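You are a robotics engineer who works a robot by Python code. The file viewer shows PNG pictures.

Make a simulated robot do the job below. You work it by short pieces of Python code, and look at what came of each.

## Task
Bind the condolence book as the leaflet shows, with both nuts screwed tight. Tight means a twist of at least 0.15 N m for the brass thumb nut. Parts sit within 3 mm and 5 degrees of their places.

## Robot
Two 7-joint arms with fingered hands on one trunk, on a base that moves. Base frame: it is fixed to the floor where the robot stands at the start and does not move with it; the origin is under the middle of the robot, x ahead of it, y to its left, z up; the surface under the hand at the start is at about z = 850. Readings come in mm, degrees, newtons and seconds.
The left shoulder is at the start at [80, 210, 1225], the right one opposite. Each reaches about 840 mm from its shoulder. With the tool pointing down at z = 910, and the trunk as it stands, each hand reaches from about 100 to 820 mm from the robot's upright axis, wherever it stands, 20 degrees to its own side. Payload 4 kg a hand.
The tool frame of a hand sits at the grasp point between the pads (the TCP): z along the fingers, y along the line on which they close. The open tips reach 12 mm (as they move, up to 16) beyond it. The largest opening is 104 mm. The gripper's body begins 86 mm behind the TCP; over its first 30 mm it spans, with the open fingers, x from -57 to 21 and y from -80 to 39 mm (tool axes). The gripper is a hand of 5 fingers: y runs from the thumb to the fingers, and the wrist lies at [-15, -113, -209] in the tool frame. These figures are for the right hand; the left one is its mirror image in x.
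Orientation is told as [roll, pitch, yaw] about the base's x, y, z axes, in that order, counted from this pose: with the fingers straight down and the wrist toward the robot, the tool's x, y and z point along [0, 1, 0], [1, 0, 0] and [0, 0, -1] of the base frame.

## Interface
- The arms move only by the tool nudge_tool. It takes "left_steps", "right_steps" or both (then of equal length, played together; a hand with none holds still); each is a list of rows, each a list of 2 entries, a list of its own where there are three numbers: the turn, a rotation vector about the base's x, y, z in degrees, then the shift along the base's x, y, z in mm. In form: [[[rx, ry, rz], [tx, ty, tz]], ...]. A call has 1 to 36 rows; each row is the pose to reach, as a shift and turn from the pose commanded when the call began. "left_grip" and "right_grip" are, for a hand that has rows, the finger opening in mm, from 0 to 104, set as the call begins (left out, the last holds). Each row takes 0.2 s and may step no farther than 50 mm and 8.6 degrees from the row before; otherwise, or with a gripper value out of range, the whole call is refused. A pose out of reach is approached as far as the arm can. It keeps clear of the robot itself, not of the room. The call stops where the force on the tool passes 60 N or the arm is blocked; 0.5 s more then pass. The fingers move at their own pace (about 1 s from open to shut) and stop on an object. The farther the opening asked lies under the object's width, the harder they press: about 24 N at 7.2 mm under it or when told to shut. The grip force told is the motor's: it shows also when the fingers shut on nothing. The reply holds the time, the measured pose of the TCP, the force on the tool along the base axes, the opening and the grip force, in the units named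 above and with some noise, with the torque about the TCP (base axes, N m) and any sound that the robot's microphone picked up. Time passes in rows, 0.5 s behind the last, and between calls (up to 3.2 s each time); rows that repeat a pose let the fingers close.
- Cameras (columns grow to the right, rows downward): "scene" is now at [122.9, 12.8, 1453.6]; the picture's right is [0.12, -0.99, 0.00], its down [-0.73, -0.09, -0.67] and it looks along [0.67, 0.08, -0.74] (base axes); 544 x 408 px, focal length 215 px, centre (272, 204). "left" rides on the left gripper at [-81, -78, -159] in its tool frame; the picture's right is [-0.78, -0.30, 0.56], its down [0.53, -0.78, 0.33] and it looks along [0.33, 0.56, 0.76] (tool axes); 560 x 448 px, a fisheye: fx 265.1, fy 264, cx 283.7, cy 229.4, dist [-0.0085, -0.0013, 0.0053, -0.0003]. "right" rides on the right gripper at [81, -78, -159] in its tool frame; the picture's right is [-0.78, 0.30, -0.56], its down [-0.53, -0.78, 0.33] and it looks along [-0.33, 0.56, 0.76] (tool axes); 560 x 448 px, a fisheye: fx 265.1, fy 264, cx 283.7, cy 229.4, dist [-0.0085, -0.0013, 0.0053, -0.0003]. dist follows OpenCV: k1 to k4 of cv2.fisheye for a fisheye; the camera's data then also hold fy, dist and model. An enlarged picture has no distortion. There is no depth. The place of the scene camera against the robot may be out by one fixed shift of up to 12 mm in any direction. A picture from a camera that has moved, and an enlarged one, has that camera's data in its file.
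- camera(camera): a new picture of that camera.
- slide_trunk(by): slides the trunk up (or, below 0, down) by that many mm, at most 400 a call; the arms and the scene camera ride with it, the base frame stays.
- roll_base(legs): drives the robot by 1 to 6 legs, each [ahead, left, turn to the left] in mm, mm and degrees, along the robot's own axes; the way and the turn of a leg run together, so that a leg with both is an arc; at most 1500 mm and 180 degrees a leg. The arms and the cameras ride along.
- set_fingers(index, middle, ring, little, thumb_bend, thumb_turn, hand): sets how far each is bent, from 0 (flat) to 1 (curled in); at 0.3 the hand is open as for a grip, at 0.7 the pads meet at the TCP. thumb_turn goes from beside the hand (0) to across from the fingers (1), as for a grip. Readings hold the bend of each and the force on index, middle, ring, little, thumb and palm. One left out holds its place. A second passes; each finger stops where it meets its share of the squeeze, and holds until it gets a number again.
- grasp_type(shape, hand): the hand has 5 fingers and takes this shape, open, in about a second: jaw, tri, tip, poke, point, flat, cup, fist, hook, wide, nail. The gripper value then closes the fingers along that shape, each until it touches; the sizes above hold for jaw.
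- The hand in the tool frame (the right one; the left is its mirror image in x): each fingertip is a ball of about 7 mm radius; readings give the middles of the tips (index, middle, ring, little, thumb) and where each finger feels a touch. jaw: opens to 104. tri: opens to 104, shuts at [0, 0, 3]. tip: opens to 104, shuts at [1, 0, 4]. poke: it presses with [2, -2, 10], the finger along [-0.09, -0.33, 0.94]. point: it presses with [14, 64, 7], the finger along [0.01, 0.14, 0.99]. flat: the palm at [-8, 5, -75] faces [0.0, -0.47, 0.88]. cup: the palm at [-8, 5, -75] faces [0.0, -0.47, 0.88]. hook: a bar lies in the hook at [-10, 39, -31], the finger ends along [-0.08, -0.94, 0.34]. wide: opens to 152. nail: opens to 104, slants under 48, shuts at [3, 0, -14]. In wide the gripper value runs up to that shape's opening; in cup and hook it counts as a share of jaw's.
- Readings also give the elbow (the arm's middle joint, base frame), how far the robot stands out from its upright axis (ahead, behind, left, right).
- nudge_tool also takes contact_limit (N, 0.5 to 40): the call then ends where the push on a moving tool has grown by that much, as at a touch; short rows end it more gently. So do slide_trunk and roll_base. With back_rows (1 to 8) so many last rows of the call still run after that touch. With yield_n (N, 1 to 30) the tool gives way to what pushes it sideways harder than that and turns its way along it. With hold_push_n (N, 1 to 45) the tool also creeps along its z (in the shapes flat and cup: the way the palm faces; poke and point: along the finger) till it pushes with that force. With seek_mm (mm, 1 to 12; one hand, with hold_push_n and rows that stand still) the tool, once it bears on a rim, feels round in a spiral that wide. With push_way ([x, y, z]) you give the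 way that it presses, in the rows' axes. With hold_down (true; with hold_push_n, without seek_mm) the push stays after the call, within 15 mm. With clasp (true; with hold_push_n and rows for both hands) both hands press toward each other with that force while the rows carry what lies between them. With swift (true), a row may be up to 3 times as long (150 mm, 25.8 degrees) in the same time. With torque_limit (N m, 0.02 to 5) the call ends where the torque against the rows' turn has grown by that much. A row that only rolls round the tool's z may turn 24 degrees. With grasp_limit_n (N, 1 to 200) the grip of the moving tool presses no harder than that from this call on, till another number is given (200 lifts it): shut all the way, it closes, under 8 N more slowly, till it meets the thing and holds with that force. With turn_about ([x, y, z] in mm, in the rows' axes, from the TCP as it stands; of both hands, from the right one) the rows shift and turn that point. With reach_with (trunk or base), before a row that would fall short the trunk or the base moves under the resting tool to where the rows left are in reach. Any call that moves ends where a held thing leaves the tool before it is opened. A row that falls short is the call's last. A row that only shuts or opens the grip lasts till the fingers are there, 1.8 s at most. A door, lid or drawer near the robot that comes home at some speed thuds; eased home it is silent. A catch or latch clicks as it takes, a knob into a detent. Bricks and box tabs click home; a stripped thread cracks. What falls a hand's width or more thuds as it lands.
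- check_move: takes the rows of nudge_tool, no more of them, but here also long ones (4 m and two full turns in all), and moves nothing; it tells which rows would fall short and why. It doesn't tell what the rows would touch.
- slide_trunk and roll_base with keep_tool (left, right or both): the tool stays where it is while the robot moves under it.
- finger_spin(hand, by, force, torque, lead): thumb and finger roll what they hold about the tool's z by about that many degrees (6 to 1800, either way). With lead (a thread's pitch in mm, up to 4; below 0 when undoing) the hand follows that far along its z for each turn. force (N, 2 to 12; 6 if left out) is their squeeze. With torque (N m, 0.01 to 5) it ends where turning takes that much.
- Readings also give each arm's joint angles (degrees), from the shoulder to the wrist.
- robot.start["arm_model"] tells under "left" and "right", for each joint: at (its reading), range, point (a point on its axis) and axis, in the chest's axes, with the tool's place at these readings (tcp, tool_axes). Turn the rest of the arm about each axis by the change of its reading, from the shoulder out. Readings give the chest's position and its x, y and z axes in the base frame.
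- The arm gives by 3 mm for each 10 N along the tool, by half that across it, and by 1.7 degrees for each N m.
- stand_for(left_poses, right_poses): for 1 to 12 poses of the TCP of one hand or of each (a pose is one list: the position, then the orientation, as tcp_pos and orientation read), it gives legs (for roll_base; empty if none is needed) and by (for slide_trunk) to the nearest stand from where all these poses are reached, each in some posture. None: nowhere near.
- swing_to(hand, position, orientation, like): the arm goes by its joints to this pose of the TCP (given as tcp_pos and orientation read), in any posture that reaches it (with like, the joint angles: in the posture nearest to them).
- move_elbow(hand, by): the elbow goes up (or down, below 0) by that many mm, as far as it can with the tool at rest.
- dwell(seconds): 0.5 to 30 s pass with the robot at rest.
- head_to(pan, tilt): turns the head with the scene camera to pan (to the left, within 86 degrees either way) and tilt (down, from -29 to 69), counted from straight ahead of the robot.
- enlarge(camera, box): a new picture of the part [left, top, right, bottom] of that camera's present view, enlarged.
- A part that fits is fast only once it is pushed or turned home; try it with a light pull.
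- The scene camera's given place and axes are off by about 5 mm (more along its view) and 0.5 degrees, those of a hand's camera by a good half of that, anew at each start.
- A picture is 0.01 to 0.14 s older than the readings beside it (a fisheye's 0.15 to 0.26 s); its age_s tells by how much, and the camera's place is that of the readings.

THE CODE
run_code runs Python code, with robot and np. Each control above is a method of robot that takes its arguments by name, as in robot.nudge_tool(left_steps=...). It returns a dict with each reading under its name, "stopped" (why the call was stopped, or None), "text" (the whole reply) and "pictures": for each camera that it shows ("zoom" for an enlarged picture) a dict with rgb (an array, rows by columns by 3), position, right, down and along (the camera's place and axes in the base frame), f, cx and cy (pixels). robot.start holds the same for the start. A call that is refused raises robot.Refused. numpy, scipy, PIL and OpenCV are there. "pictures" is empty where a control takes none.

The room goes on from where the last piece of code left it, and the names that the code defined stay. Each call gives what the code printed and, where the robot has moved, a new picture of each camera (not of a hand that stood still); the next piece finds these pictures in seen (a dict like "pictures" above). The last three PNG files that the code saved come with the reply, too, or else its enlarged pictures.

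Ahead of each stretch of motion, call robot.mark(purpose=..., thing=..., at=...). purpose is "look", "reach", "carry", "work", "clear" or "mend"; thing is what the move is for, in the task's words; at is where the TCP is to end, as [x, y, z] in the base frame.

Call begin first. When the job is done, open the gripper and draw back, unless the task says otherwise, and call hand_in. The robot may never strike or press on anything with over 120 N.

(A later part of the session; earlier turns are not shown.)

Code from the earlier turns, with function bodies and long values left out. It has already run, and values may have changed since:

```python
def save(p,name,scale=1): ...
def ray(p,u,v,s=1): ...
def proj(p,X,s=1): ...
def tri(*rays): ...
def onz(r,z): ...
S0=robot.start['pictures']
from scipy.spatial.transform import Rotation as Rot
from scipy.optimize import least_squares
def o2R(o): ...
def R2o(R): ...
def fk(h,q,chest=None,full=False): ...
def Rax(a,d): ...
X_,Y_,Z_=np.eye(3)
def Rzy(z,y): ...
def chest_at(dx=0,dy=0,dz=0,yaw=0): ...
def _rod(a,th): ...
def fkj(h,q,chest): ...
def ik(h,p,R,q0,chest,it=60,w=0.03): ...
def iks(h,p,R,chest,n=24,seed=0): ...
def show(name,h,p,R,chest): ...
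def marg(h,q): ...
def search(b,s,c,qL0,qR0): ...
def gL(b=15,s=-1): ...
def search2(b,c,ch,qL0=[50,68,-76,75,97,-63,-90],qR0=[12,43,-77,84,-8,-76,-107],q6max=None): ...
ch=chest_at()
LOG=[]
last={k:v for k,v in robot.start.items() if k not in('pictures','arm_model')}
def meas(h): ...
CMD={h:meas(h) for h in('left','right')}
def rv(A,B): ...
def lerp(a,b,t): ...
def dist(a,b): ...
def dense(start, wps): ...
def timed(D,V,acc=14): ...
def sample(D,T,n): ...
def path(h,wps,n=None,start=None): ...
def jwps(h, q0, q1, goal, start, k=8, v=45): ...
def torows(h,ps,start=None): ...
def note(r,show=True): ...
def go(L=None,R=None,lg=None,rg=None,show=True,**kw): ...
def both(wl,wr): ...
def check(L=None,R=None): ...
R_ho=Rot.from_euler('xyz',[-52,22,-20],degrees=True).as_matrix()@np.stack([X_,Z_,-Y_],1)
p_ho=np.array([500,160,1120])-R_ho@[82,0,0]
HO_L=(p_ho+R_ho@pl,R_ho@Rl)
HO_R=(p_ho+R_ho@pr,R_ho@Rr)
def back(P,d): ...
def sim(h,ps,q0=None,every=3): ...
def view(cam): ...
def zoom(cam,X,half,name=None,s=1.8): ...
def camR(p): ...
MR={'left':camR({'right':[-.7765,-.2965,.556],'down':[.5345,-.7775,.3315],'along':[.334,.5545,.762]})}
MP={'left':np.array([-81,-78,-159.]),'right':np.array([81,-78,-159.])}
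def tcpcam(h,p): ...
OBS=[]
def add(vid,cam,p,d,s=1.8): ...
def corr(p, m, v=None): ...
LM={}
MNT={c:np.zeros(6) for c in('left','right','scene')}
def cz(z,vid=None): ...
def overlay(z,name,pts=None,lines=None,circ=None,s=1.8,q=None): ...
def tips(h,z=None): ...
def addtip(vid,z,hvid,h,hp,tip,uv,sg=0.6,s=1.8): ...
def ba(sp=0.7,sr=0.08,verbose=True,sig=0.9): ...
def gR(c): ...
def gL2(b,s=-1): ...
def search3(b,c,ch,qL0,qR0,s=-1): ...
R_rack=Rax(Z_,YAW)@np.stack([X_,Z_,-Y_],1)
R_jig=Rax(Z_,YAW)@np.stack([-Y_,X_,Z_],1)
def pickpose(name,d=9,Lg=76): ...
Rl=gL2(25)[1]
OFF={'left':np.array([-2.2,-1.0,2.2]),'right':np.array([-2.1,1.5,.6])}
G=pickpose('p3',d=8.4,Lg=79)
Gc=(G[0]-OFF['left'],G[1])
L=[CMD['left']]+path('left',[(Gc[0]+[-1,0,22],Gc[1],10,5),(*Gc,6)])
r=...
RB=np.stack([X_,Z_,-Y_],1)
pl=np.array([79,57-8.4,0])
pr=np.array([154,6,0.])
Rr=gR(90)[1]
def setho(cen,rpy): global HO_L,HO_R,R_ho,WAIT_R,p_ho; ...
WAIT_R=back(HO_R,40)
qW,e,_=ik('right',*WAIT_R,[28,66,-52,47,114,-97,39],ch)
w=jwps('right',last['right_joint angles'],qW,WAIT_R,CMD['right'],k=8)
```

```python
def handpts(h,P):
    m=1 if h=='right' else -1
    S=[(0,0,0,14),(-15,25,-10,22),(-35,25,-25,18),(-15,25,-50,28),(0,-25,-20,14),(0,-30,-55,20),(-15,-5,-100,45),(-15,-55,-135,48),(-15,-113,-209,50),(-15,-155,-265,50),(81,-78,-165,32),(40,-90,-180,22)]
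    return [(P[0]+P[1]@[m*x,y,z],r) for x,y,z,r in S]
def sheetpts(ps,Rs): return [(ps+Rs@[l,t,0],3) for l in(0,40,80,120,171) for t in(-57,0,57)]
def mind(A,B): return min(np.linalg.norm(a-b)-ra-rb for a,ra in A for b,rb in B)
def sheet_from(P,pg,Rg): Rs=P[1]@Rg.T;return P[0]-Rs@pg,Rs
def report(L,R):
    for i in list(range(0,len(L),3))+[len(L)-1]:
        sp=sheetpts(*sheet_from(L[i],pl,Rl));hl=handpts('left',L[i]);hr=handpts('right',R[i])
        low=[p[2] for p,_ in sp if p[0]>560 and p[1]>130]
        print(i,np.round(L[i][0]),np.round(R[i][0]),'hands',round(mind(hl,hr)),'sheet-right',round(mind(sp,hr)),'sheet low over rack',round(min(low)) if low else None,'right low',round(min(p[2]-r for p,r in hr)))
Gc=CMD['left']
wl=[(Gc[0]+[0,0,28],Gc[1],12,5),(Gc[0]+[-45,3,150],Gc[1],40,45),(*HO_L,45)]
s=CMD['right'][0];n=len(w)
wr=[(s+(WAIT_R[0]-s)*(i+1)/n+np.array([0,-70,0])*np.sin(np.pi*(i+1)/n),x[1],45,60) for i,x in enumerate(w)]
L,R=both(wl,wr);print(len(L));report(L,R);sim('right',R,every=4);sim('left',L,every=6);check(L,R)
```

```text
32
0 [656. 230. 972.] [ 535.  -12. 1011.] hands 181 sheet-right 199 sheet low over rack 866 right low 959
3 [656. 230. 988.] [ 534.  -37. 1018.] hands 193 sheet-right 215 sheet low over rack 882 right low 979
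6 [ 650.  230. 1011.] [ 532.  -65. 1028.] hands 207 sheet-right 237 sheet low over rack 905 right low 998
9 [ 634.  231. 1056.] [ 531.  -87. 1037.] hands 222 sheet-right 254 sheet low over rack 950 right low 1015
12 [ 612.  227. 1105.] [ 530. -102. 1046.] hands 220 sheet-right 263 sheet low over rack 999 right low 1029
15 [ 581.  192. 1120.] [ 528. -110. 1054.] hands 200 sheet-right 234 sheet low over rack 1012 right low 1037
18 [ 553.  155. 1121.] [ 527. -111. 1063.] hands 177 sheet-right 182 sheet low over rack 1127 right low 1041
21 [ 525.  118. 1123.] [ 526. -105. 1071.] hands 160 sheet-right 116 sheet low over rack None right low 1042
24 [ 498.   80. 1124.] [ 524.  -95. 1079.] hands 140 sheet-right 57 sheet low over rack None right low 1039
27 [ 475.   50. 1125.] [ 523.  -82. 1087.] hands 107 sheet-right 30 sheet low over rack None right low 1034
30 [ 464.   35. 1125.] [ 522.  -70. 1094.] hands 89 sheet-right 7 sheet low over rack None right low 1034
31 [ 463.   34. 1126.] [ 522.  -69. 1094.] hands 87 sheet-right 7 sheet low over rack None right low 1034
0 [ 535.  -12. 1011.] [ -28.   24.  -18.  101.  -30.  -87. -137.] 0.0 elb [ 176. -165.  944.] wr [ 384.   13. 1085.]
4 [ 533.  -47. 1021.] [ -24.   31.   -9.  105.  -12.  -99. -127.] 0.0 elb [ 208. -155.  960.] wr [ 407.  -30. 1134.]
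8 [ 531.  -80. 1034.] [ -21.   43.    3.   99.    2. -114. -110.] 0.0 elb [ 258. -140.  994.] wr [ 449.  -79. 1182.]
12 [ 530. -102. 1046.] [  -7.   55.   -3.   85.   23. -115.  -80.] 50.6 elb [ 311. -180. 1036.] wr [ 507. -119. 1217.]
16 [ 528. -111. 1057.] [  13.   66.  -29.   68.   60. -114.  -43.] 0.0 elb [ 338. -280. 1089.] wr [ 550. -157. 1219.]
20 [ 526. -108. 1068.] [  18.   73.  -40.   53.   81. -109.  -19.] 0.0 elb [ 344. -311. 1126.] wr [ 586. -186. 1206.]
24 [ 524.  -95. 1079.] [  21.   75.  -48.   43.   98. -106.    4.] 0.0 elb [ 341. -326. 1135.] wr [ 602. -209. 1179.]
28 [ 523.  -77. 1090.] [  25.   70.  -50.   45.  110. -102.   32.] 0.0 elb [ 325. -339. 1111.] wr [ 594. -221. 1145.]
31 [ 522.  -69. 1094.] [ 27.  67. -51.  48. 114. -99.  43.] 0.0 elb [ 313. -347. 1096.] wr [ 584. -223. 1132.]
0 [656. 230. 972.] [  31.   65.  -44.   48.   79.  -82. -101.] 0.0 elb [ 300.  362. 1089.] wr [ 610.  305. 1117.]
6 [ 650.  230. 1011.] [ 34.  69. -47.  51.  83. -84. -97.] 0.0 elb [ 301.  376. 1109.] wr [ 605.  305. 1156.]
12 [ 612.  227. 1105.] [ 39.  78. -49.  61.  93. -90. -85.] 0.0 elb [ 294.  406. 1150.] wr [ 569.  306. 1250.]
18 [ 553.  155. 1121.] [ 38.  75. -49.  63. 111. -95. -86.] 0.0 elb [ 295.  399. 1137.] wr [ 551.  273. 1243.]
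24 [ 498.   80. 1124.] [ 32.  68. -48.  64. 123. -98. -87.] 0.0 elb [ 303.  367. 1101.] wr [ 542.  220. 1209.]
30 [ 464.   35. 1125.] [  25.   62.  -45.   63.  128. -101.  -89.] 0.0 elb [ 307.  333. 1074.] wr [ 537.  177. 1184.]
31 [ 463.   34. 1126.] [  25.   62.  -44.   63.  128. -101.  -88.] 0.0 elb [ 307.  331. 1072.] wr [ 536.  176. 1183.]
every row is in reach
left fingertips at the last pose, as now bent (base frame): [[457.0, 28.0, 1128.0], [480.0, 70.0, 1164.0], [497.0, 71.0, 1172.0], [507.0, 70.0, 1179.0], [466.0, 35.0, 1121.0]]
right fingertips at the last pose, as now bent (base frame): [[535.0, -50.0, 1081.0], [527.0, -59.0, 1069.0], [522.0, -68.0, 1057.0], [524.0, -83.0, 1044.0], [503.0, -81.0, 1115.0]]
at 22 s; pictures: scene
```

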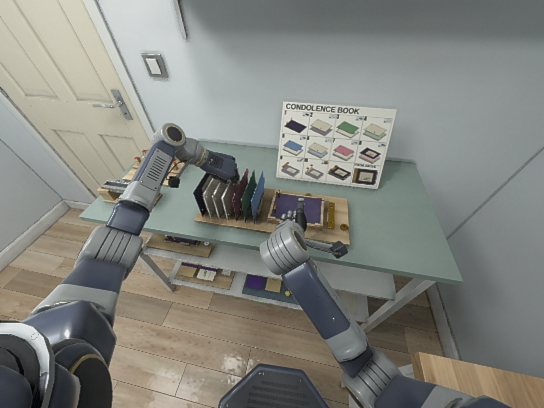

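```python
WAIT_R=back(HO_R,45)
wr=[(s+(WAIT_R[0]-s)*(i+1)/n+np.array([0,-70,-55])*np.sin(np.pi*(i+1)/n),x[1],45,60) for i,x in enumerate(w)]
L,R=both(wl,wr);sim('right',R,every=4);check(L,R)
robot.mark(purpose='carry',thing='first page block',at=[float(x) for x in HO_L[0]])
r=go(L,R);print(r['left_fingertips'])
```

```text
0 [ 535.  -13. 1009.] [ -28.   24.  -18.  101.  -30.  -87. -137.] 0.0 elb [ 175. -166.  944.] wr [ 384.   13. 1084.]
4 [534. -47. 999.] [ -24.   28.  -10.  104.  -12.  -95. -126.] 0.0 elb [ 194. -163.  952.] wr [ 408.  -31. 1112.]
8 [532. -81. 992.] [ -19.   37.    1.   99.    3. -107. -109.] 0.0 elb [ 234. -155.  974.] wr [ 450.  -80. 1140.]
12 [ 531. -103.  993.] [ -14.   47.    7.   86.   13. -115.  -88.] 13.2 elb [ 279. -157. 1007.] wr [ 504. -122. 1160.]
16 [ 530. -113. 1004.] [   2.   56.   -8.   69.   38. -115.  -55.] 16.8 elb [ 317. -221. 1043.] wr [ 554. -158. 1167.]
20 [ 529. -110. 1024.] [  11.   64.  -21.   52.   60. -114.  -26.] 0.0 elb [ 335. -267. 1080.] wr [ 589. -189. 1162.]
24 [ 527.  -98. 1050.] [  15.   68.  -29.   42.   78. -111.    0.] 0.0 elb [ 339. -291. 1099.] wr [ 605. -211. 1150.]
28 [ 526.  -80. 1082.] [  20.   66.  -35.   43.   96. -108.   31.] 0.0 elb [ 327. -312. 1090.] wr [ 597. -225. 1136.]
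31 [ 526.  -73. 1094.] [  23.   64.  -40.   47.  104. -104.   44.] 0.0 elb [ 316. -326. 1082.] wr [ 587. -226. 1132.]
every row is in reach
left fingertips at the last pose, as now bent (base frame): [[457.0, 28.0, 1128.0], [480.0, 70.0, 1164.0], [497.0, 71.0, 1172.0], [507.0, 70.0, 1179.0], [466.0, 35.0, 1121.0]]
right fingertips at the last pose, as now bent (base frame): [[538.0, -54.0, 1081.0], [531.0, -62.0, 1069.0], [525.0, -72.0, 1057.0], [527.0, -86.0, 1044.0], [507.0, -85.0, 1115.0]]
left [ 463.4   33.3 1127.4] err [ 0.25 -0.44  1.86] [ 0.   0.  -0.1] F [0.1, -0.3, -0.6] M [0.01, 0.03, 0.02] w 1.9 23.8 ff [22.0, 0.0, 0.0, 0.0, 22.4, 0.0] q [  19.   58.  -30.   65.  118. -106.  -84.]
right [ 523.7  -73.7 1095.8] err [-1.91 -0.94  1.41] [ 0.02  0.3  -0.1 ] F [0.1, -0.1, 0.6] M [-0.02, 0.02, 0.04] w 40.7 0.2 ff [0.0, 0.1, 0.1, 0.0, 0.1, 0.1] q [  18.   60.  -22.   50.   90. -110.   46.]
t 29.6 [4.7, 0.6, 1224.8] {'left_touch': [[-0.8, 2.8, 3.0], None, None, None, [-1.3, -2.4, 3.1]], "left joints allow a turn about the tool's z of": [80.0, -270.0], "right joints allow a turn about the tool's z of": [40.0, -90.0]}
[[-2.4, 6.0, 3.8], [9.1, -1.3, -59.2], [25.4, -3.6, -64.6], [37.1, -5.4, -70.9], [0.7, -6.9, 1.9]]
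at 30 s; pictures: scene, right, left
```

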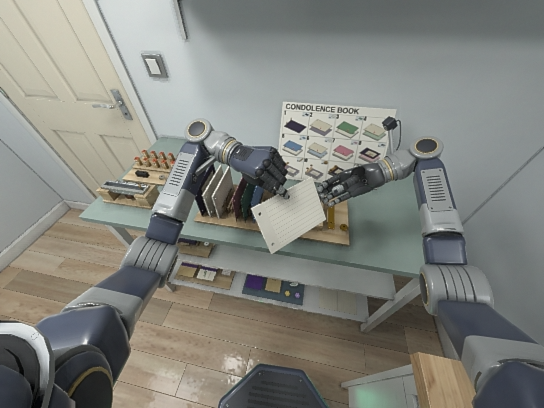

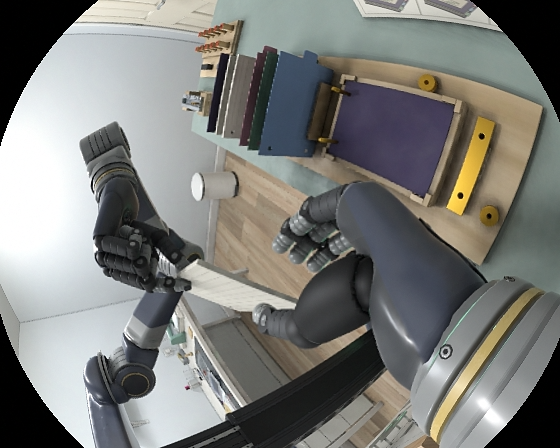

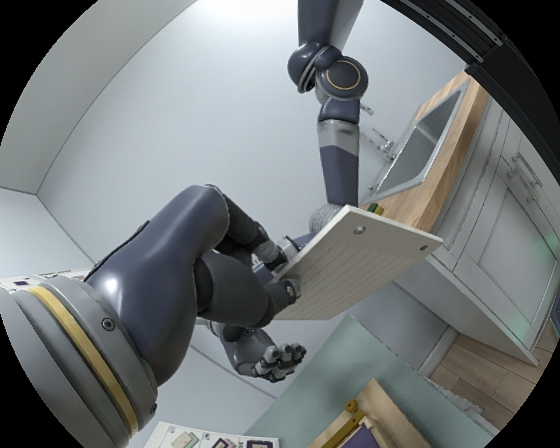

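```python
cen=p_ho+R_ho@[80,0,0]
A1=zoom('scene',[cen],58,'a.png');A2=zoom('left',[p_ho+R_ho@[0,57,0],p_ho+R_ho@[0,-57,0],p_ho+R_ho@[160,0,0]],100,'b.png');A3=zoom('right',[p_ho+R_ho@[100,40,0]],75,'c.png')
A4=zoom('right',[[645,30,900]],75);A5=zoom('right',[[650,-100,880]],85)
```

```text
at 30 s; pictures: a.png, b.png, c.png
```

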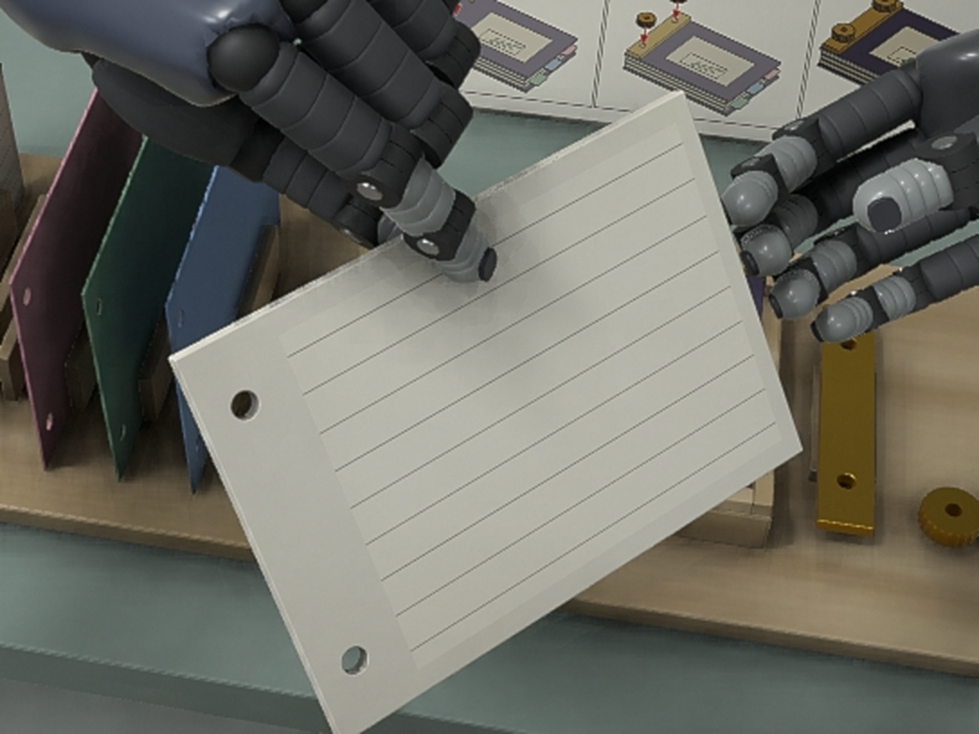

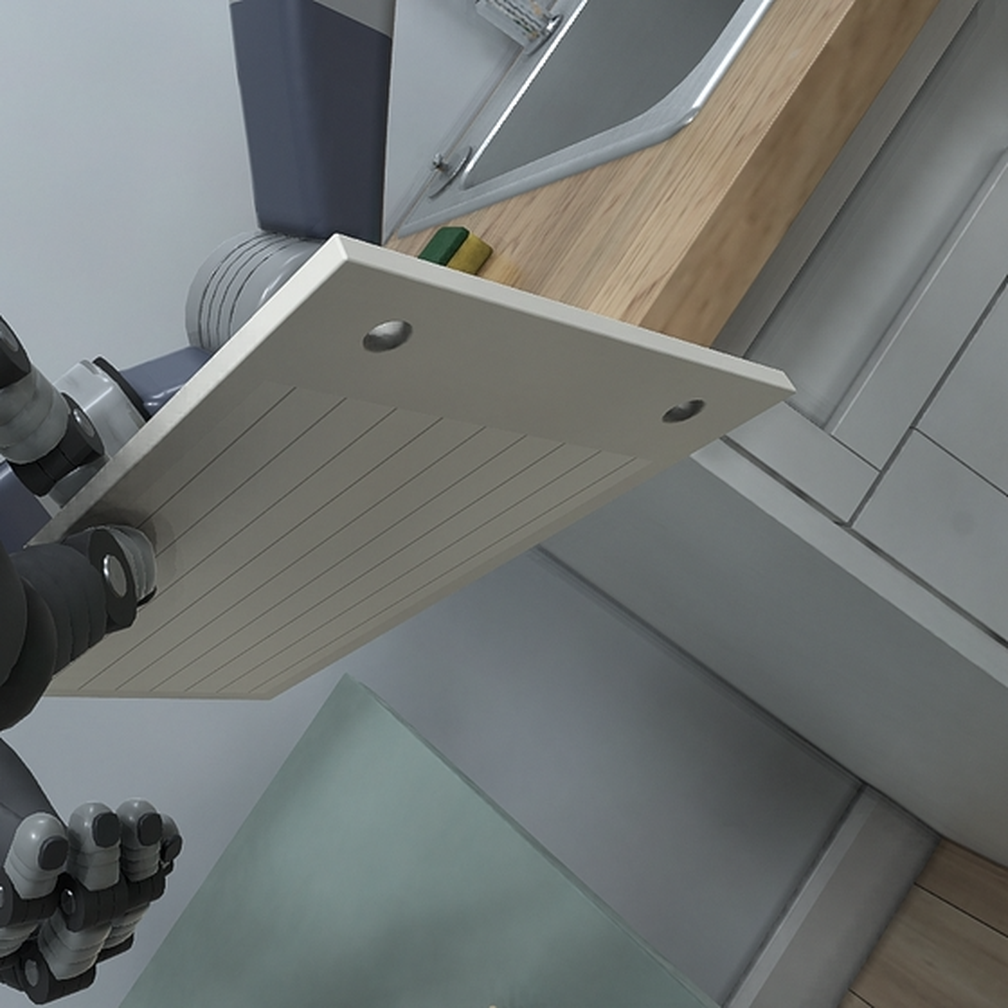

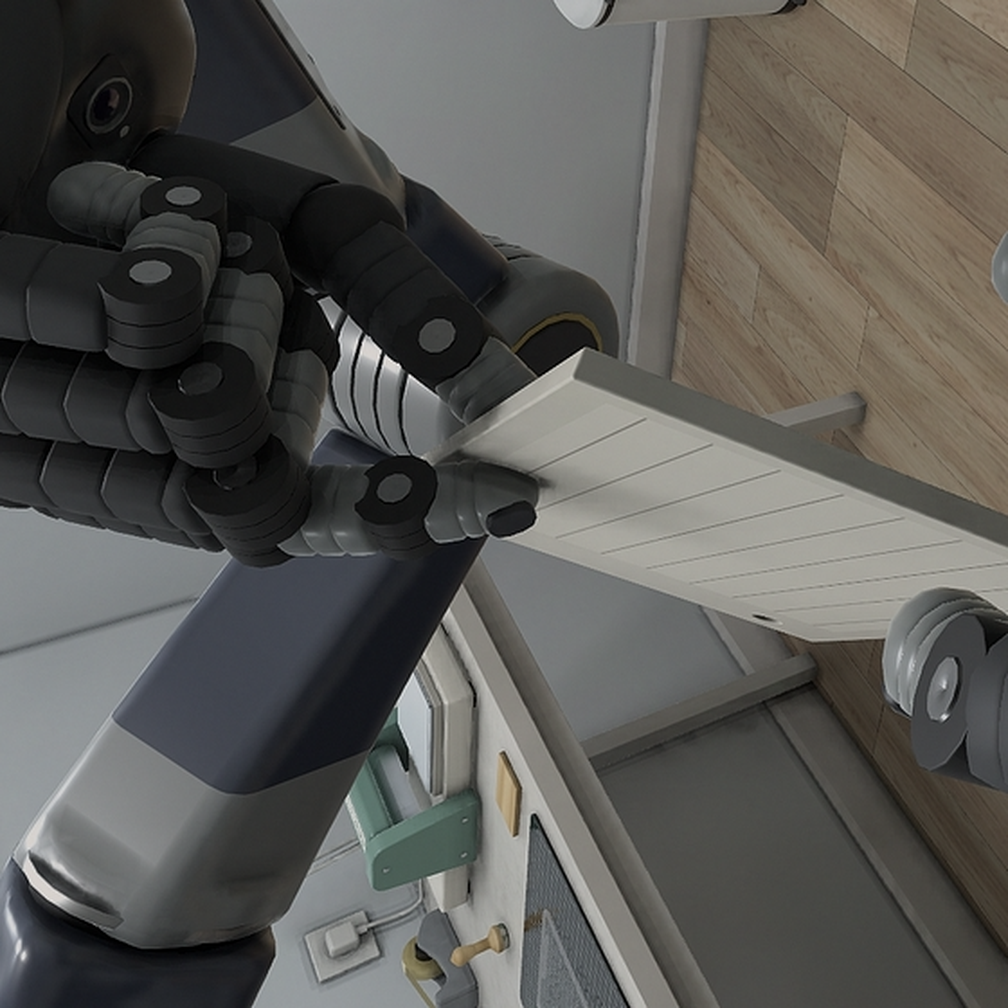

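```python
DIM={'page':dict(Ls=160,W=114,t=5,hL=12,hs=75),'div':dict(Ls=160,W=114,t=2,hL=12,hs=75),'cover':dict(Ls=167,W=120,t=3,hL=12,hs=75)}
def feat(k,D):
    # k: s/f/h (spine corner, fore corner, hole) + t/b (top or bottom side of the book) + u/d (upper or lower face)
    l={'s':0,'f':D['Ls'],'h':D['hL']}[k[0]];t=(D['hs'] if k[0]=='h' else D['W'])/2*(1 if k[1]=='t' else -1)
    return np.array([l,t,D['t']/2*{'u':1,'d':-1,'m':0}[k[2]]])
def fitsheet(obs,D,p0,R0_,free=(),lm=(),sp=1.3,sr=.12,s=1.8,sig=1.5,pri=None):
    # obs: [(picture,{feature:(u,v)})]; a feature that is in LM counts as a fixed landmark. one pose error per camera
    cams=sorted({z['cam'] for z,_ in obs});D=dict(D)
    def res(x,det=False):
        R=Rot.from_rotvec(x[3:6],degrees=True).as_matrix()@R0_;p=p0+x[:3];d=dict(D,**dict(zip(free,x[6:6+len(free)])));V=x[6+len(free):].reshape(-1,6);r=[];out=[]
        for z,o in obs:
            q=corr(z,MNT[z['cam']],V[cams.index(z['cam'])]);e=proj(q,[LM[k] if k in LM else p+R@feat(k,d) for k in o],s)-np.array(list(o.values()));r.append(e.ravel()/sig)
            out+=[(z['cam'],k,np.round(a,1).tolist()) for k,a in zip(o,e) if np.abs(a).max()>2.5]
        if det: return p,R,d,V,np.sqrt((np.concatenate(r)**2).mean())*sig,out
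        r.append((V/([sp]*3+[sr]*3)).ravel())
        if pri is not None:r.append(x[:6]/pri)
        return np.concatenate(r)
    o=least_squares(res,np.r_[np.zeros(6),[D[k] for k in free],np.zeros(6*len(cams))],loss='soft_l1',f_scale=2)
    p,R,d,V,rms,out=res(o.x,True);print('rms',round(rms,2),out,{k:round(d[k],2) for k in free})
    for c,v in zip(cams,V):print('  ',c,v)
    return p,R,d,dict(zip(cams,V))
ob=[(A1,{'stu':(173,360),'ftu':(683,93),'fbu':(802,450),'htu':(244,404),'hbu':(355,659),'SHn':(846,480),'nutR':(954,510)}),
    (A2,{'std':(346,258),'stu':(338,234),'sbd':(795,391),'sbu':(784,372),'fbd':(270,699),'htd':(388,336),'hbd':(684,410)}),
    (A3,{'ftu':(576,379),'ftd':(583,348),'sbu':(810,641),'hbu':(766,618)})]
ps,Rs,d,V=fitsheet(ob,DIM['page'],p_ho,R_ho,free=('Ls','W','t','hL'))
print(ps-p_ho,R_ho.T@rv(Rs,R_ho),'grasp pt in sheet',Rs.T@(CMD['left'][0]-ps))
overlay(A4,'a.png',pts=list(LM.values()));overlay(A5,'b.png',pts=list(LM.values()))
```

```text
rms 1.07 [('right', 'ftu', [-2.6, -0.9])] {'Ls': np.float64(162.05), 'W': np.float64(112.47), 't': np.float64(4.32), 'hL': np.float64(11.82)}
   left [-1.46  0.65 -0.15  0.    0.15 -0.03]
   right [-0.23  0.56  0.49  0.01 -0.06 -0.06]
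   scene [ 0.97 -0.46 -1.18  0.04  0.    0.03]
[ 4.18  5.82 -5.02] [ 7.41 -3.35 -0.07] grasp pt in sheet [80.4  47.97 -2.3 ]
at 30 s; pictures: a.png, b.png
```

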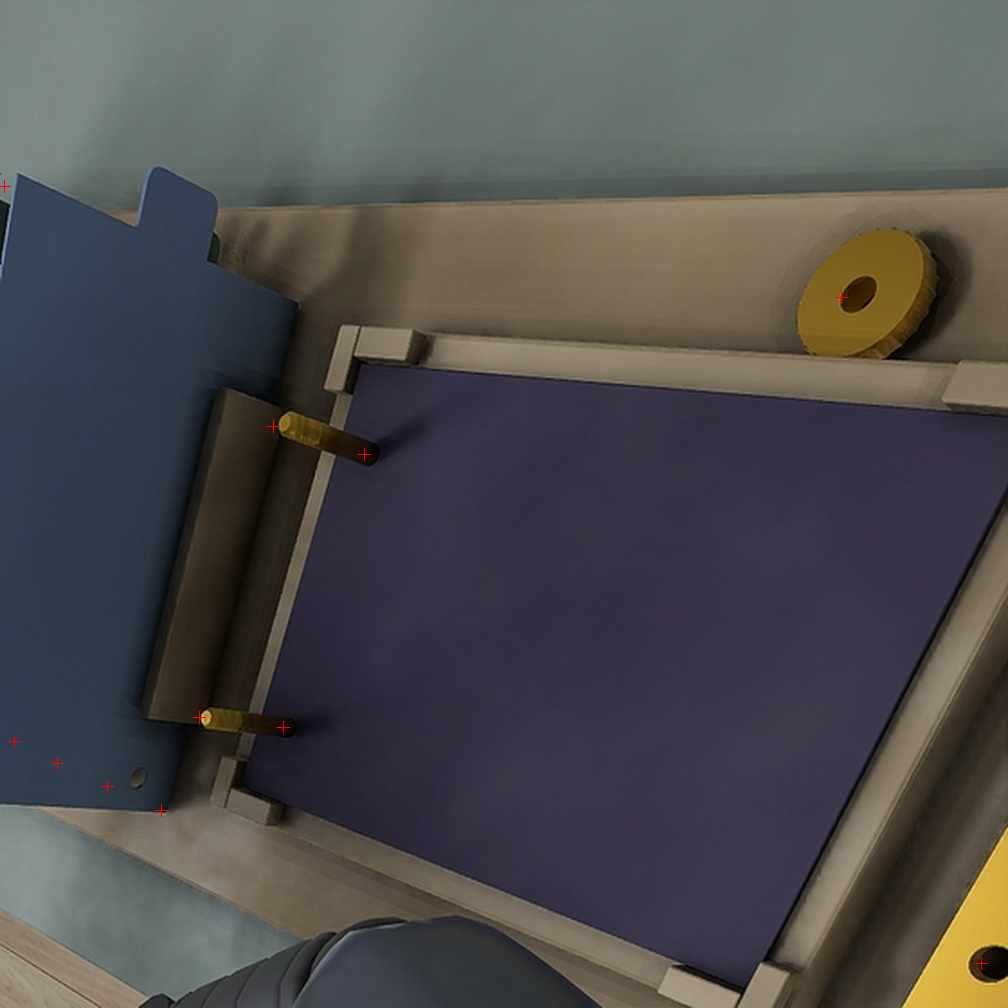

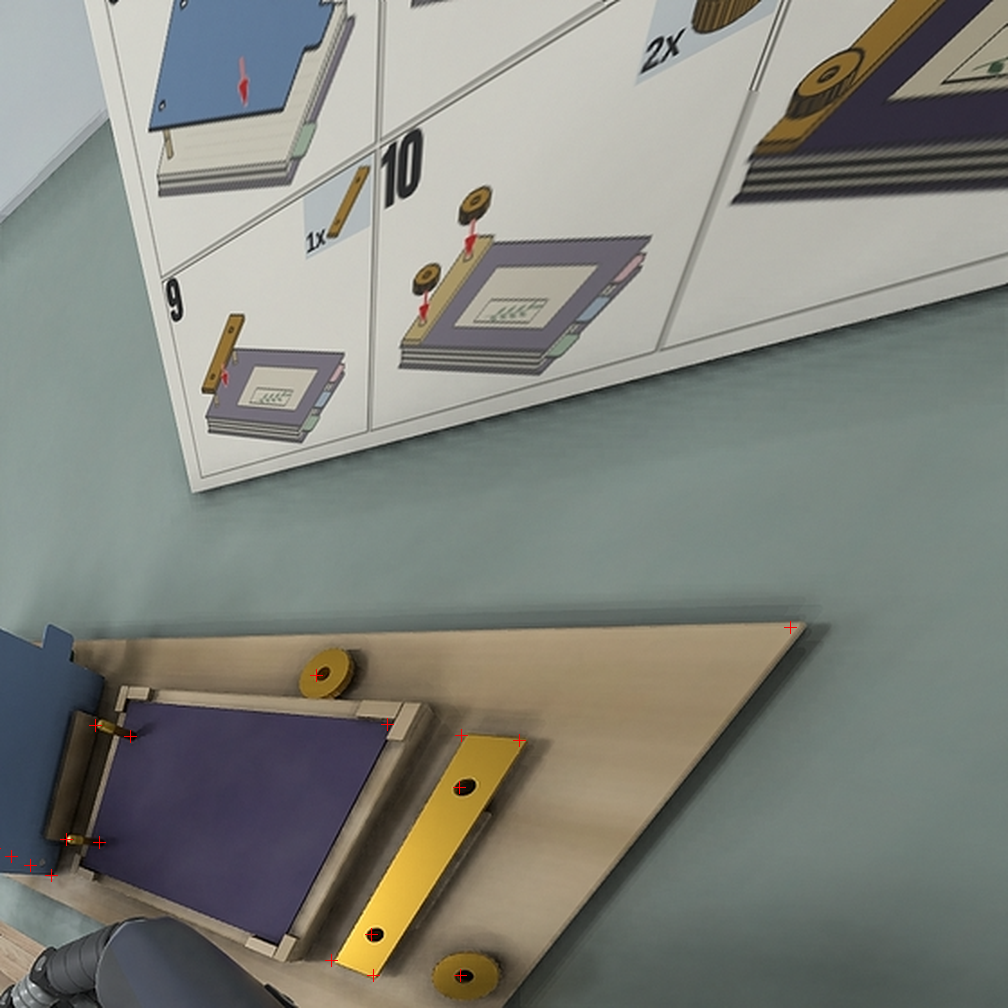

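```python
add('R2','right',A4,{'PN':(206,717),'PF':(285,422),'PFb':(368,454),'PNb':(289,727),'nutB':(858,294),'SHf':(991,964),'blue top far':(19,176),'blue bot near':(163,810)})
add('R2','right',A5,{'BFR':(805,624),'SHf':(465,787),'SHn':(375,934),'nutR':(464,976),'SFL':(467,735),'SFR':(526,741),'SNL':(335,962),'CFR':(391,724)})
ba(sp=1.3,sr=0.1)
for k in('PN','PF','PNb','PFb','SHn','SHf','nutB','nutR'):print(k,LM[k])
print(np.linalg.norm(LM['PN']-LM['PF']),np.linalg.norm(LM['SHn']-LM['SHf']))
DIM['page'].update(Ls=162,W=112.5,t=4.6,hL=11.9);DIM['div'].update(Ls=162,W=112.5,hL=11.9)
ob.append((A4,{'PN':(206,717),'PF':(285,422),'nutB':(858,294),'SHf':(991,964)}));ob.append((A5,{'BFR':(805,624),'SHn':(375,934),'nutR':(464,976)}))
ps,Rs,d,V=fitsheet(ob,DIM['page'],p_ho,R_ho)
tr=tcpcam('right',A3)[0]+V['right'][:3];print('right true-cmd',tr-CMD['right'][0],'left',tcpcam('left',A2)[0]+V['left'][:3]-CMD['left'][0])
pr=np.array([155,6,0.])
GR=(ps+Rs@pr-(tr-CMD['right'][0]),Rs@Rr);print(GR[0],HO_R[0],R_ho.T@rv(Rs,R_ho))
R=path('right',[(*back(GR,22),25,10),(*GR,12)]);check(None,R)
```

```text
rms px 13.17794519689509 cost 801.1580991338659 [('L0', 'CFR', array([-4.1, -0.1])), ('L1', 'SHf', array([ 0.4, -3.3])), ('R2', 'SHf', array([ 118.9, -204. ])), ('R2', 'SHf', array([-3.7,  2.7]))]
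tips [-0.35  0.59  1.15 -0.55 -0.56 -0.52  0.52  0.8   1.4  -0.53 -1.75  0.29 -0.93  0.62  0.49  0.62]
left [0.3  0.39 0.47 0.54 0.25 0.25]
right [ 0.95 -1.1   2.38 -0.41  0.05 -0.32]
scene [-4.01 -8.9  -4.53  0.24 -0.44  0.25]
L0 [ 0.43  0.67  0.1  -0.02 -0.04 -0.04]
L1 [-0.34 -1.02 -1.27  0.02  0.01 -0.1 ]
L2 [-0.94 -0.14 -1.1  -0.01  0.01  0.07]
R0 [-0.07 -0.74  1.22 -0.04  0.02  0.  ]
R1 [ 1.08  0.41  0.32  0.07  0.01 -0.04]
R2 [-0.19  0.68  0.47  0.04 -0.02  0.07]
S0 [-0.53  0.01  0.56 -0.01  0.   -0.01]
S1 [ 0.6   0.08 -0.38  0.03 -0.01  0.01]
PN [609.14  69.72 928.23]
PF [684.08  64.3  928.61]
PNb [608.97  69.99 889.62]
PFb [684.27  64.55 890.25]
SHn [ 595.1  -124.59  878.52]
SHf [ 668.29 -128.7   880.88]
nutB [720.61 -45.27 877.33]
nutR [ 587.02 -166.5   876.3 ]
75.13321568501186 73.34098106367715
rms 60.05 [('right', 'ftu', [-3.1, -0.0]), ('right', 'ftd', [2.5, 0.8]), ('right', 'SHf', [213.8, -366.8])] {}
   left [-2.11  0.15  0.11 -0.02  0.16  0.01]
   right [-0.23  0.62  0.7   0.04 -0.03  0.06]
   scene [ 0.73 -0.81 -1.23  0.04 -0.02  0.06]
right true-cmd [-2.83 -0.27 -0.07] left [-1.84 -0.45  2.61]
[ 495.78  -40.43 1095.9 ] [ 494.35  -40.39 1094.39] [ 7.3  -3.29 -0.06]
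every row is in reach
right fingertips at the last pose, as now bent (base frame): [[511.0, -21.0, 1086.0], [504.0, -29.0, 1072.0], [500.0, -37.0, 1059.0], [503.0, -52.0, 1045.0], [475.0, -53.0, 1113.0]]
at 30 s; pictures: scene
```

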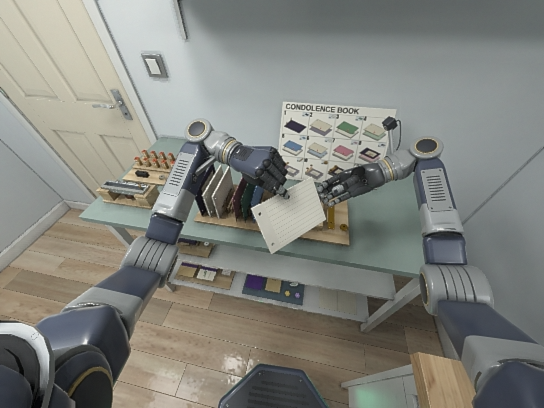

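```python
OBS[:]=[(o[0],o[1],o[2],'SHn' if (o[2] is A4 and o[3]=='SHf') else o[3],o[4],o[5]) for o in OBS]
ba(sp=1.3,sr=0.1,verbose=False)
for k in('PN','PF','SHn','SHf','nutB','nutR'):print(k,LM[k])
print(np.linalg.norm(LM['PN']-LM['PF']),np.linalg.norm(LM['SHn']-LM['SHf']))
robot.mark(purpose='reach',thing='first page block',at=[float(x) for x in GR[0]])
r=go(None,R)
r=go(None,[CMD['right']]*2,rg=0);print(r['right_fingertips'])
z=zoom('left',[GR[0]],55,'a.png');z=zoom('right',[GR[0]],70,'b.png')
```

```text
rms px 0.5641674229486608 cost 69.28790014649184 [('L0', 'CFR', array([-4.1, -0.1]))]
PN [609.36  69.8  928.  ]
PF [684.38  64.4  928.28]
SHn [ 595.29 -124.66  878.28]
SHf [ 670.74 -130.1   878.78]
nutB [721.01 -45.19 876.89]
nutR [ 587.27 -166.69  875.96]
75.21988155814047 75.65558482074739
left [ 463.4   33.4 1127.4] err [ 0.25 -0.34  1.86] [ 0.   0.  -0.1] F [0.4, -0.7, 0.4] M [-0.02, -0.03, 0.01] w 1.5 23.9 ff [22.0, 0.0, 0.1, 0.0, 22.4, 0.0] q [  19.   58.  -30.   65.  118. -106.  -84.]
right [ 494.1  -40.  1097.8] err [-1.68  0.43  1.9 ] [-0.18  0.21 -0.36] F [0.9, -0.4, 0.3] M [-0.02, 0.02, 0.02] w 40.7 0.0 ff [0.0, 0.0, 0.0, 0.1, 0.0, 0.0] q [  19.   51.  -23.   67.   90. -103.   50.]
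t 30.9 [4.5, 0.8, 1224.5] {'left_touch': [[-0.9, 3.6, 3.0], None, None, None, [-1.9, -1.5, 3.4]], "right joints allow a turn about the tool's z of": [60.0, -100.0]}
left [ 463.4   33.3 1127.6] err [ 0.25 -0.44  2.06] [-0.   0.  -0.2] F [0.7, 1.1, 1.1] M [-0.03, 0.01, -0.02] w 1.5 24.2 ff [22.1, 0.1, 0.0, 0.0, 22.2, 0.0] q [  19.   58.  -30.   65.  118. -106.  -84.]
right [ 494.3  -40.5 1097.6] err [-1.48 -0.07  1.7 ] [-0.18  0.21 -0.26] F [0.4, -1.6, -0.4] M [-0.04, -0.04, 0.03] w 0.4 24.1 ff [15.0, 4.0, 3.1, 1.0, 22.4, 0.0] q [  19.   51.  -23.   67.   90. -103.   49.]
t 33.2 [4.5, 0.7, 1224.5] {'left_mean force': [-0.17, -0.1, -0.57], 'left_touch': [[-1.8, 2.7, 3.2], None, None, None, [-1.2, -2.5, 2.3]], 'right_mean force': [0.2, -0.07, 0.07], 'right_touch': [[9.6, 2.1, 4.3], [-10.9, 1.7, 3.6], [-26.9, 0.2, 0.0], [-42.0, 0.5, -8.2], [0.9, -3.1, 2.8]], "right joints allow a turn about the tool's z of": [60.0, -100.0]}
[[9.1, 6.8, 4.7], [-10.9, 5.8, 3.2], [-27.2, 6.8, -0.3], [-42.2, 4.7, -12.7], [0.9, -8.7, 2.8]]
at 33 s; pictures: scene, right, a.png, b.png
```

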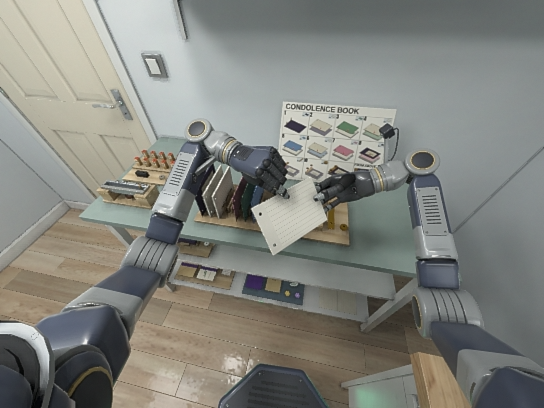

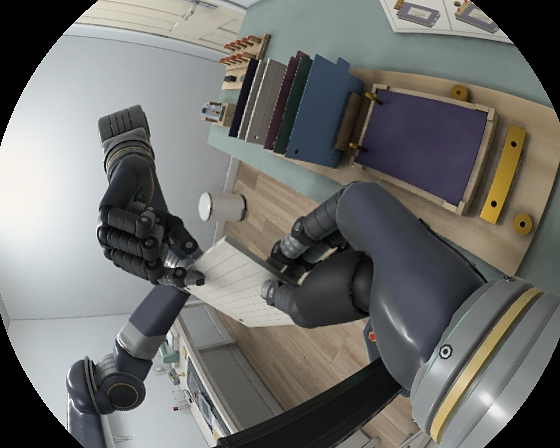

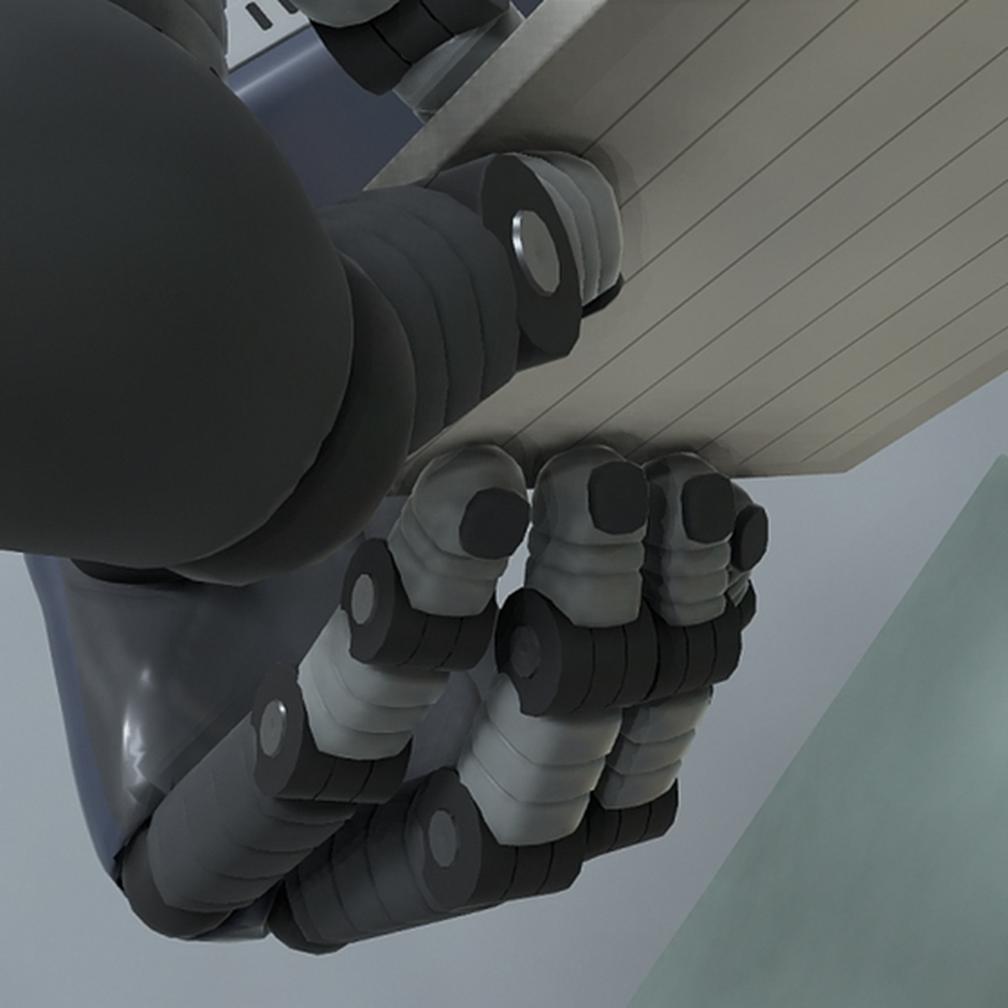

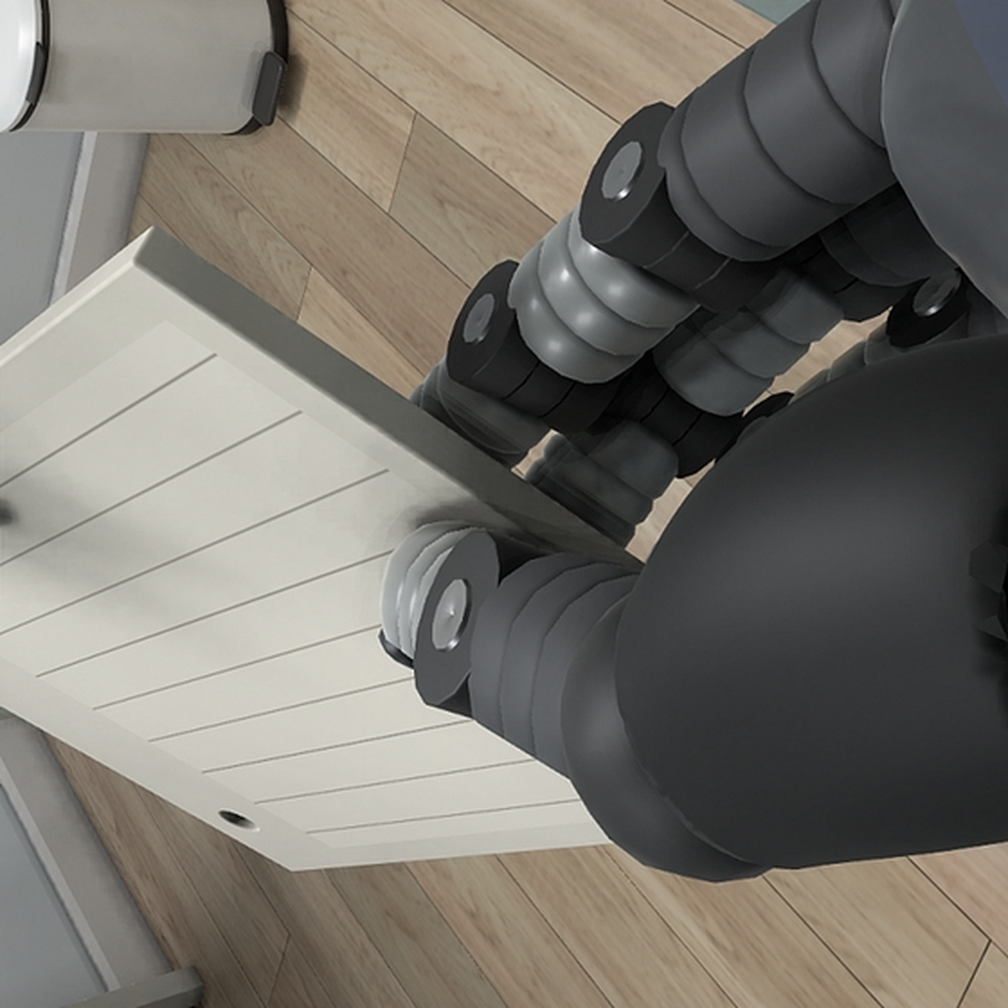

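```python
z=zoom('left',[GR[0]],55);q=corr(z,MNT['left'],V['left']);P=(CMD['right'][0]+[-2.5,0,1],CMD['right'][1])
for k,(u,v,x) in {'mid DIP':(523,651,-3),'mid PIP':(441,836,-2),'idx DIP':(364,598,17),'idx PIP':(272,728,18),'mid tip':(590,497,-11),'idx tip':(470,500,9)}.items():
    o,d=ray(q,u,v,1.8);o=P[1].T@(o-P[0]);d=P[1].T@d;print(k,o+d*(x-o[0])/d[0])
def fakecam(h,P):
    R=P[1]@MR[h];p=dict(S0[h]);p.update(position=P[0]+P[1]@MP[h],right=R[:,0],down=R[:,1],along=R[:,2]);return p
Gn=pickpose('green',d=8.4,Lg=82)
for off in([-10,0,60],[0,0,60],[0,20,70],[20,10,70],[0,0,90]):
  for db in(0,10):
    P=(Gn[0]+off,Rax(R_rack[:,2],db)@Gn[1]);print(off,db,proj(fakecam('left',P),[LM['PN'],LM['PF'],LM['PF']+[0,0,20]]).round().tolist(),np.round(ik('left',*P,[32,65,-43,50,78,-83,-100],ch)[0]))
save(LOG[3]['pictures']['left'] if 'left' in LOG[3]['pictures'] else view('left'),'a.png',1.5)
```

```text
mid DIP [-3.   21.57 -2.96]
mid PIP [ -2.    36.42 -26.83]
idx DIP [17.   14.7  -4.29]
idx PIP [ 18.    22.28 -29.93]
mid tip [-11.     5.95   5.65]
idx tip [9.   7.98 9.72]
[-10, 0, 60] 0 [[347.0, 185.0], [311.0, 227.0], [298.0, 226.0]] [ 32.  72. -55.  59.  87. -79. -86.]
[-10, 0, 60] 10 [[352.0, 173.0], [323.0, 219.0], [310.0, 219.0]] [ 36.  65. -53.  69.  82. -72. -88.]
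[0, 0, 60] 0 [[352.0, 178.0], [315.0, 222.0], [302.0, 220.0]] [ 30.  72. -53.  55.  87. -79. -87.]
[0, 0, 60] 10 [[356.0, 165.0], [327.0, 213.0], [313.0, 213.0]] [ 35.  66. -52.  66.  82. -72. -90.]
[0, 20, 70] 0 [[349.0, 170.0], [315.0, 212.0], [303.0, 210.0]] [ 32.  74. -53.  54.  89. -80. -89.]
[0, 20, 70] 10 [[354.0, 156.0], [326.0, 202.0], [313.0, 202.0]] [ 37.  67. -52.  65.  84. -74. -92.]
[20, 10, 70] 0 [[363.0, 161.0], [326.0, 206.0], [314.0, 204.0]] [ 27.  75. -50.  47.  87. -80. -92.]
[20, 10, 70] 10 [[366.0, 146.0], [336.0, 195.0], [323.0, 195.0]] [ 32.  69. -50.  59.  83. -74. -93.]
[0, 0, 90] 0 [[368.0, 183.0], [333.0, 224.0], [321.0, 223.0]] [ 30.  76. -53.  55.  89. -81. -85.]
[0, 0, 90] 10 [[376.0, 168.0], [346.0, 213.0], [333.0, 213.0]] [ 35.  70. -52.  66.  84. -74. -88.]
at 33 s; pictures: a.png
```

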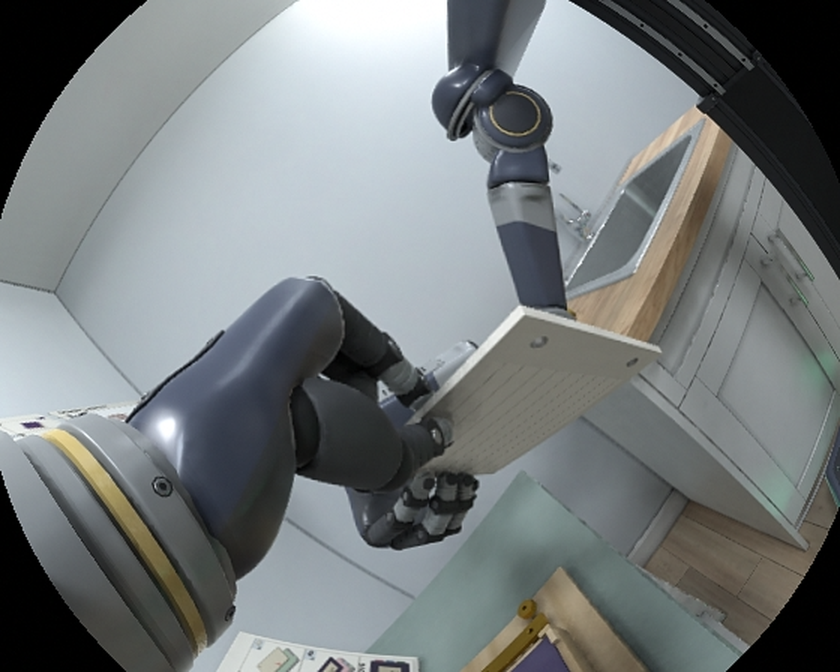

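```python
def jigframe():
    global R_jig,PM
    T=LM['PF']-LM['PN'];T[2]=0;T/=np.linalg.norm(T);R_jig=np.stack([np.cross(T,Z_),T,Z_],1);PM=(LM['PF']+LM['PN'])/2
jigframe();print(np.degrees(np.arctan2(R_jig[1,1],R_jig[0,1])),PM)
def sheet_at(h,tilt,D):
    # hole middle (mid plane) h above the post tops, spine end down by tilt
    R=R_jig@Rax(Y_,-tilt);return PM+[0,0,h]-R@[D['hL'],0,0],R
def hand_for(S,pg,Rg): return (S[0]+S[1]@pg,S[1]@Rg)
HV=hand_for(sheet_at(42,0,DIM['page']),pr,Rr);HV=(HV[0]-OFF['right'],HV[1])
HOV=(Gn[0]+[0,0,60]-OFF['left'],Gn[1])
def leave(HOV,HV,wait=4):
    Lc=CMD['left'];b=back(Lc,35)
    L=[Lc]+path('left',[(*b,20,15),(lerp(b,HOV,.55)[0]+[0,25,12],lerp(b,HOV,.55)[1],45,60),(*HOV,45)])
    R=[CMD['right']]*wait+path('right',[(HV[0]+[-8,-4,22],HV[1],40,40),(*HV,20)])
    n=max(len(L),len(R));return L+[L[-1]]*(n-len(L)),R+[R[-1]]*(n-len(R))
def report2(L,R):
    for i in list(range(0,len(L),3))+[len(L)-1]:
        sp=sheetpts(*sheet_from(R[i],pr,Rr));hl=handpts('left',L[i]);hr=handpts('right',R[i])
        print(i,np.round(L[i][0]),np.round(R[i][0]),'hands',round(mind(hl,hr)),'sheet-left',round(mind(sp,hl)),'sheet low',round(min(p[2] for p,_ in sp)),'ymax',round(max(p[1] for p,_ in sp)),'right low',round(min(p[2]-r for p,r in hr)),'xmax',round(max(p[0]+r for p,r in hr)))
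L,R=leave(HOV,HV);print(len(L));report2(L,R);sim('right',R,every=6);check(L,R)
```

```text
-4.118013018580247 [646.87  67.1  928.14]
17
0 [ 463.   34. 1126.] [ 496.  -40. 1096.] hands 55 sheet-left -7 sheet low 1039 ymax 96 right low 1036 xmax 622
3 [ 489.   77. 1138.] [ 496.  -40. 1096.] hands 88 sheet-left 21 sheet low 1039 ymax 96 right low 1036 xmax 622
6 [ 565.  136. 1096.] [ 521.  -48. 1077.] hands 138 sheet-left 68 sheet low 1032 ymax 100 right low 1016 xmax 648
9 [ 637.  162. 1042.] [ 563.  -60. 1046.] hands 176 sheet-left 56 sheet low 1015 ymax 99 right low 985 xmax 686
12 [ 655.  167. 1028.] [ 605.  -72. 1015.] hands 186 sheet-left 36 sheet low 1001 ymax 86 right low 956 xmax 717
15 [ 655.  167. 1028.] [642. -79. 977.] hands 195 sheet-left 69 sheet low 977 ymax 80 right low 924 xmax 743
16 [ 655.  167. 1028.] [645. -78. 970.] hands 196 sheet-left 73 sheet low 970 ymax 82 right low 917 xmax 746
0 [ 496.  -40. 1096.] [  20.   52.  -26.   65.   92. -102.   48.] 0.0 elb [ 288. -295. 1027.] wr [ 546. -199. 1131.]
6 [ 521.  -48. 1077.] [ 27.  55. -40.  61.  99. -94.  55.] 0.0 elb [ 284. -328. 1041.] wr [ 556. -210. 1113.]
12 [ 605.  -72. 1015.] [ 27.  60. -48.  49.  96. -86.  86.] 0.0 elb [ 296. -338. 1062.] wr [ 592. -232. 1072.]
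16 [645. -78. 970.] [ 22.  63. -49.  35.  95. -82.  94.] 0.0 elb [ 316. -320. 1077.] wr [ 619. -229. 1041.]
every row is in reach
left fingertips at the last pose, as now bent (base frame): [[654.0, 160.0, 1025.0], [638.0, 169.0, 1087.0], [650.0, 170.0, 1099.0], [658.0, 171.0, 1110.0], [655.0, 173.0, 1027.0]]
right fingertips at the last pose, as now bent (base frame): [[653.0, -75.0, 965.0], [632.0, -74.0, 965.0], [616.0, -76.0, 965.0], [600.0, -87.0, 967.0], [644.0, -75.0, 979.0]]
at 33 s; pictures: scene
```

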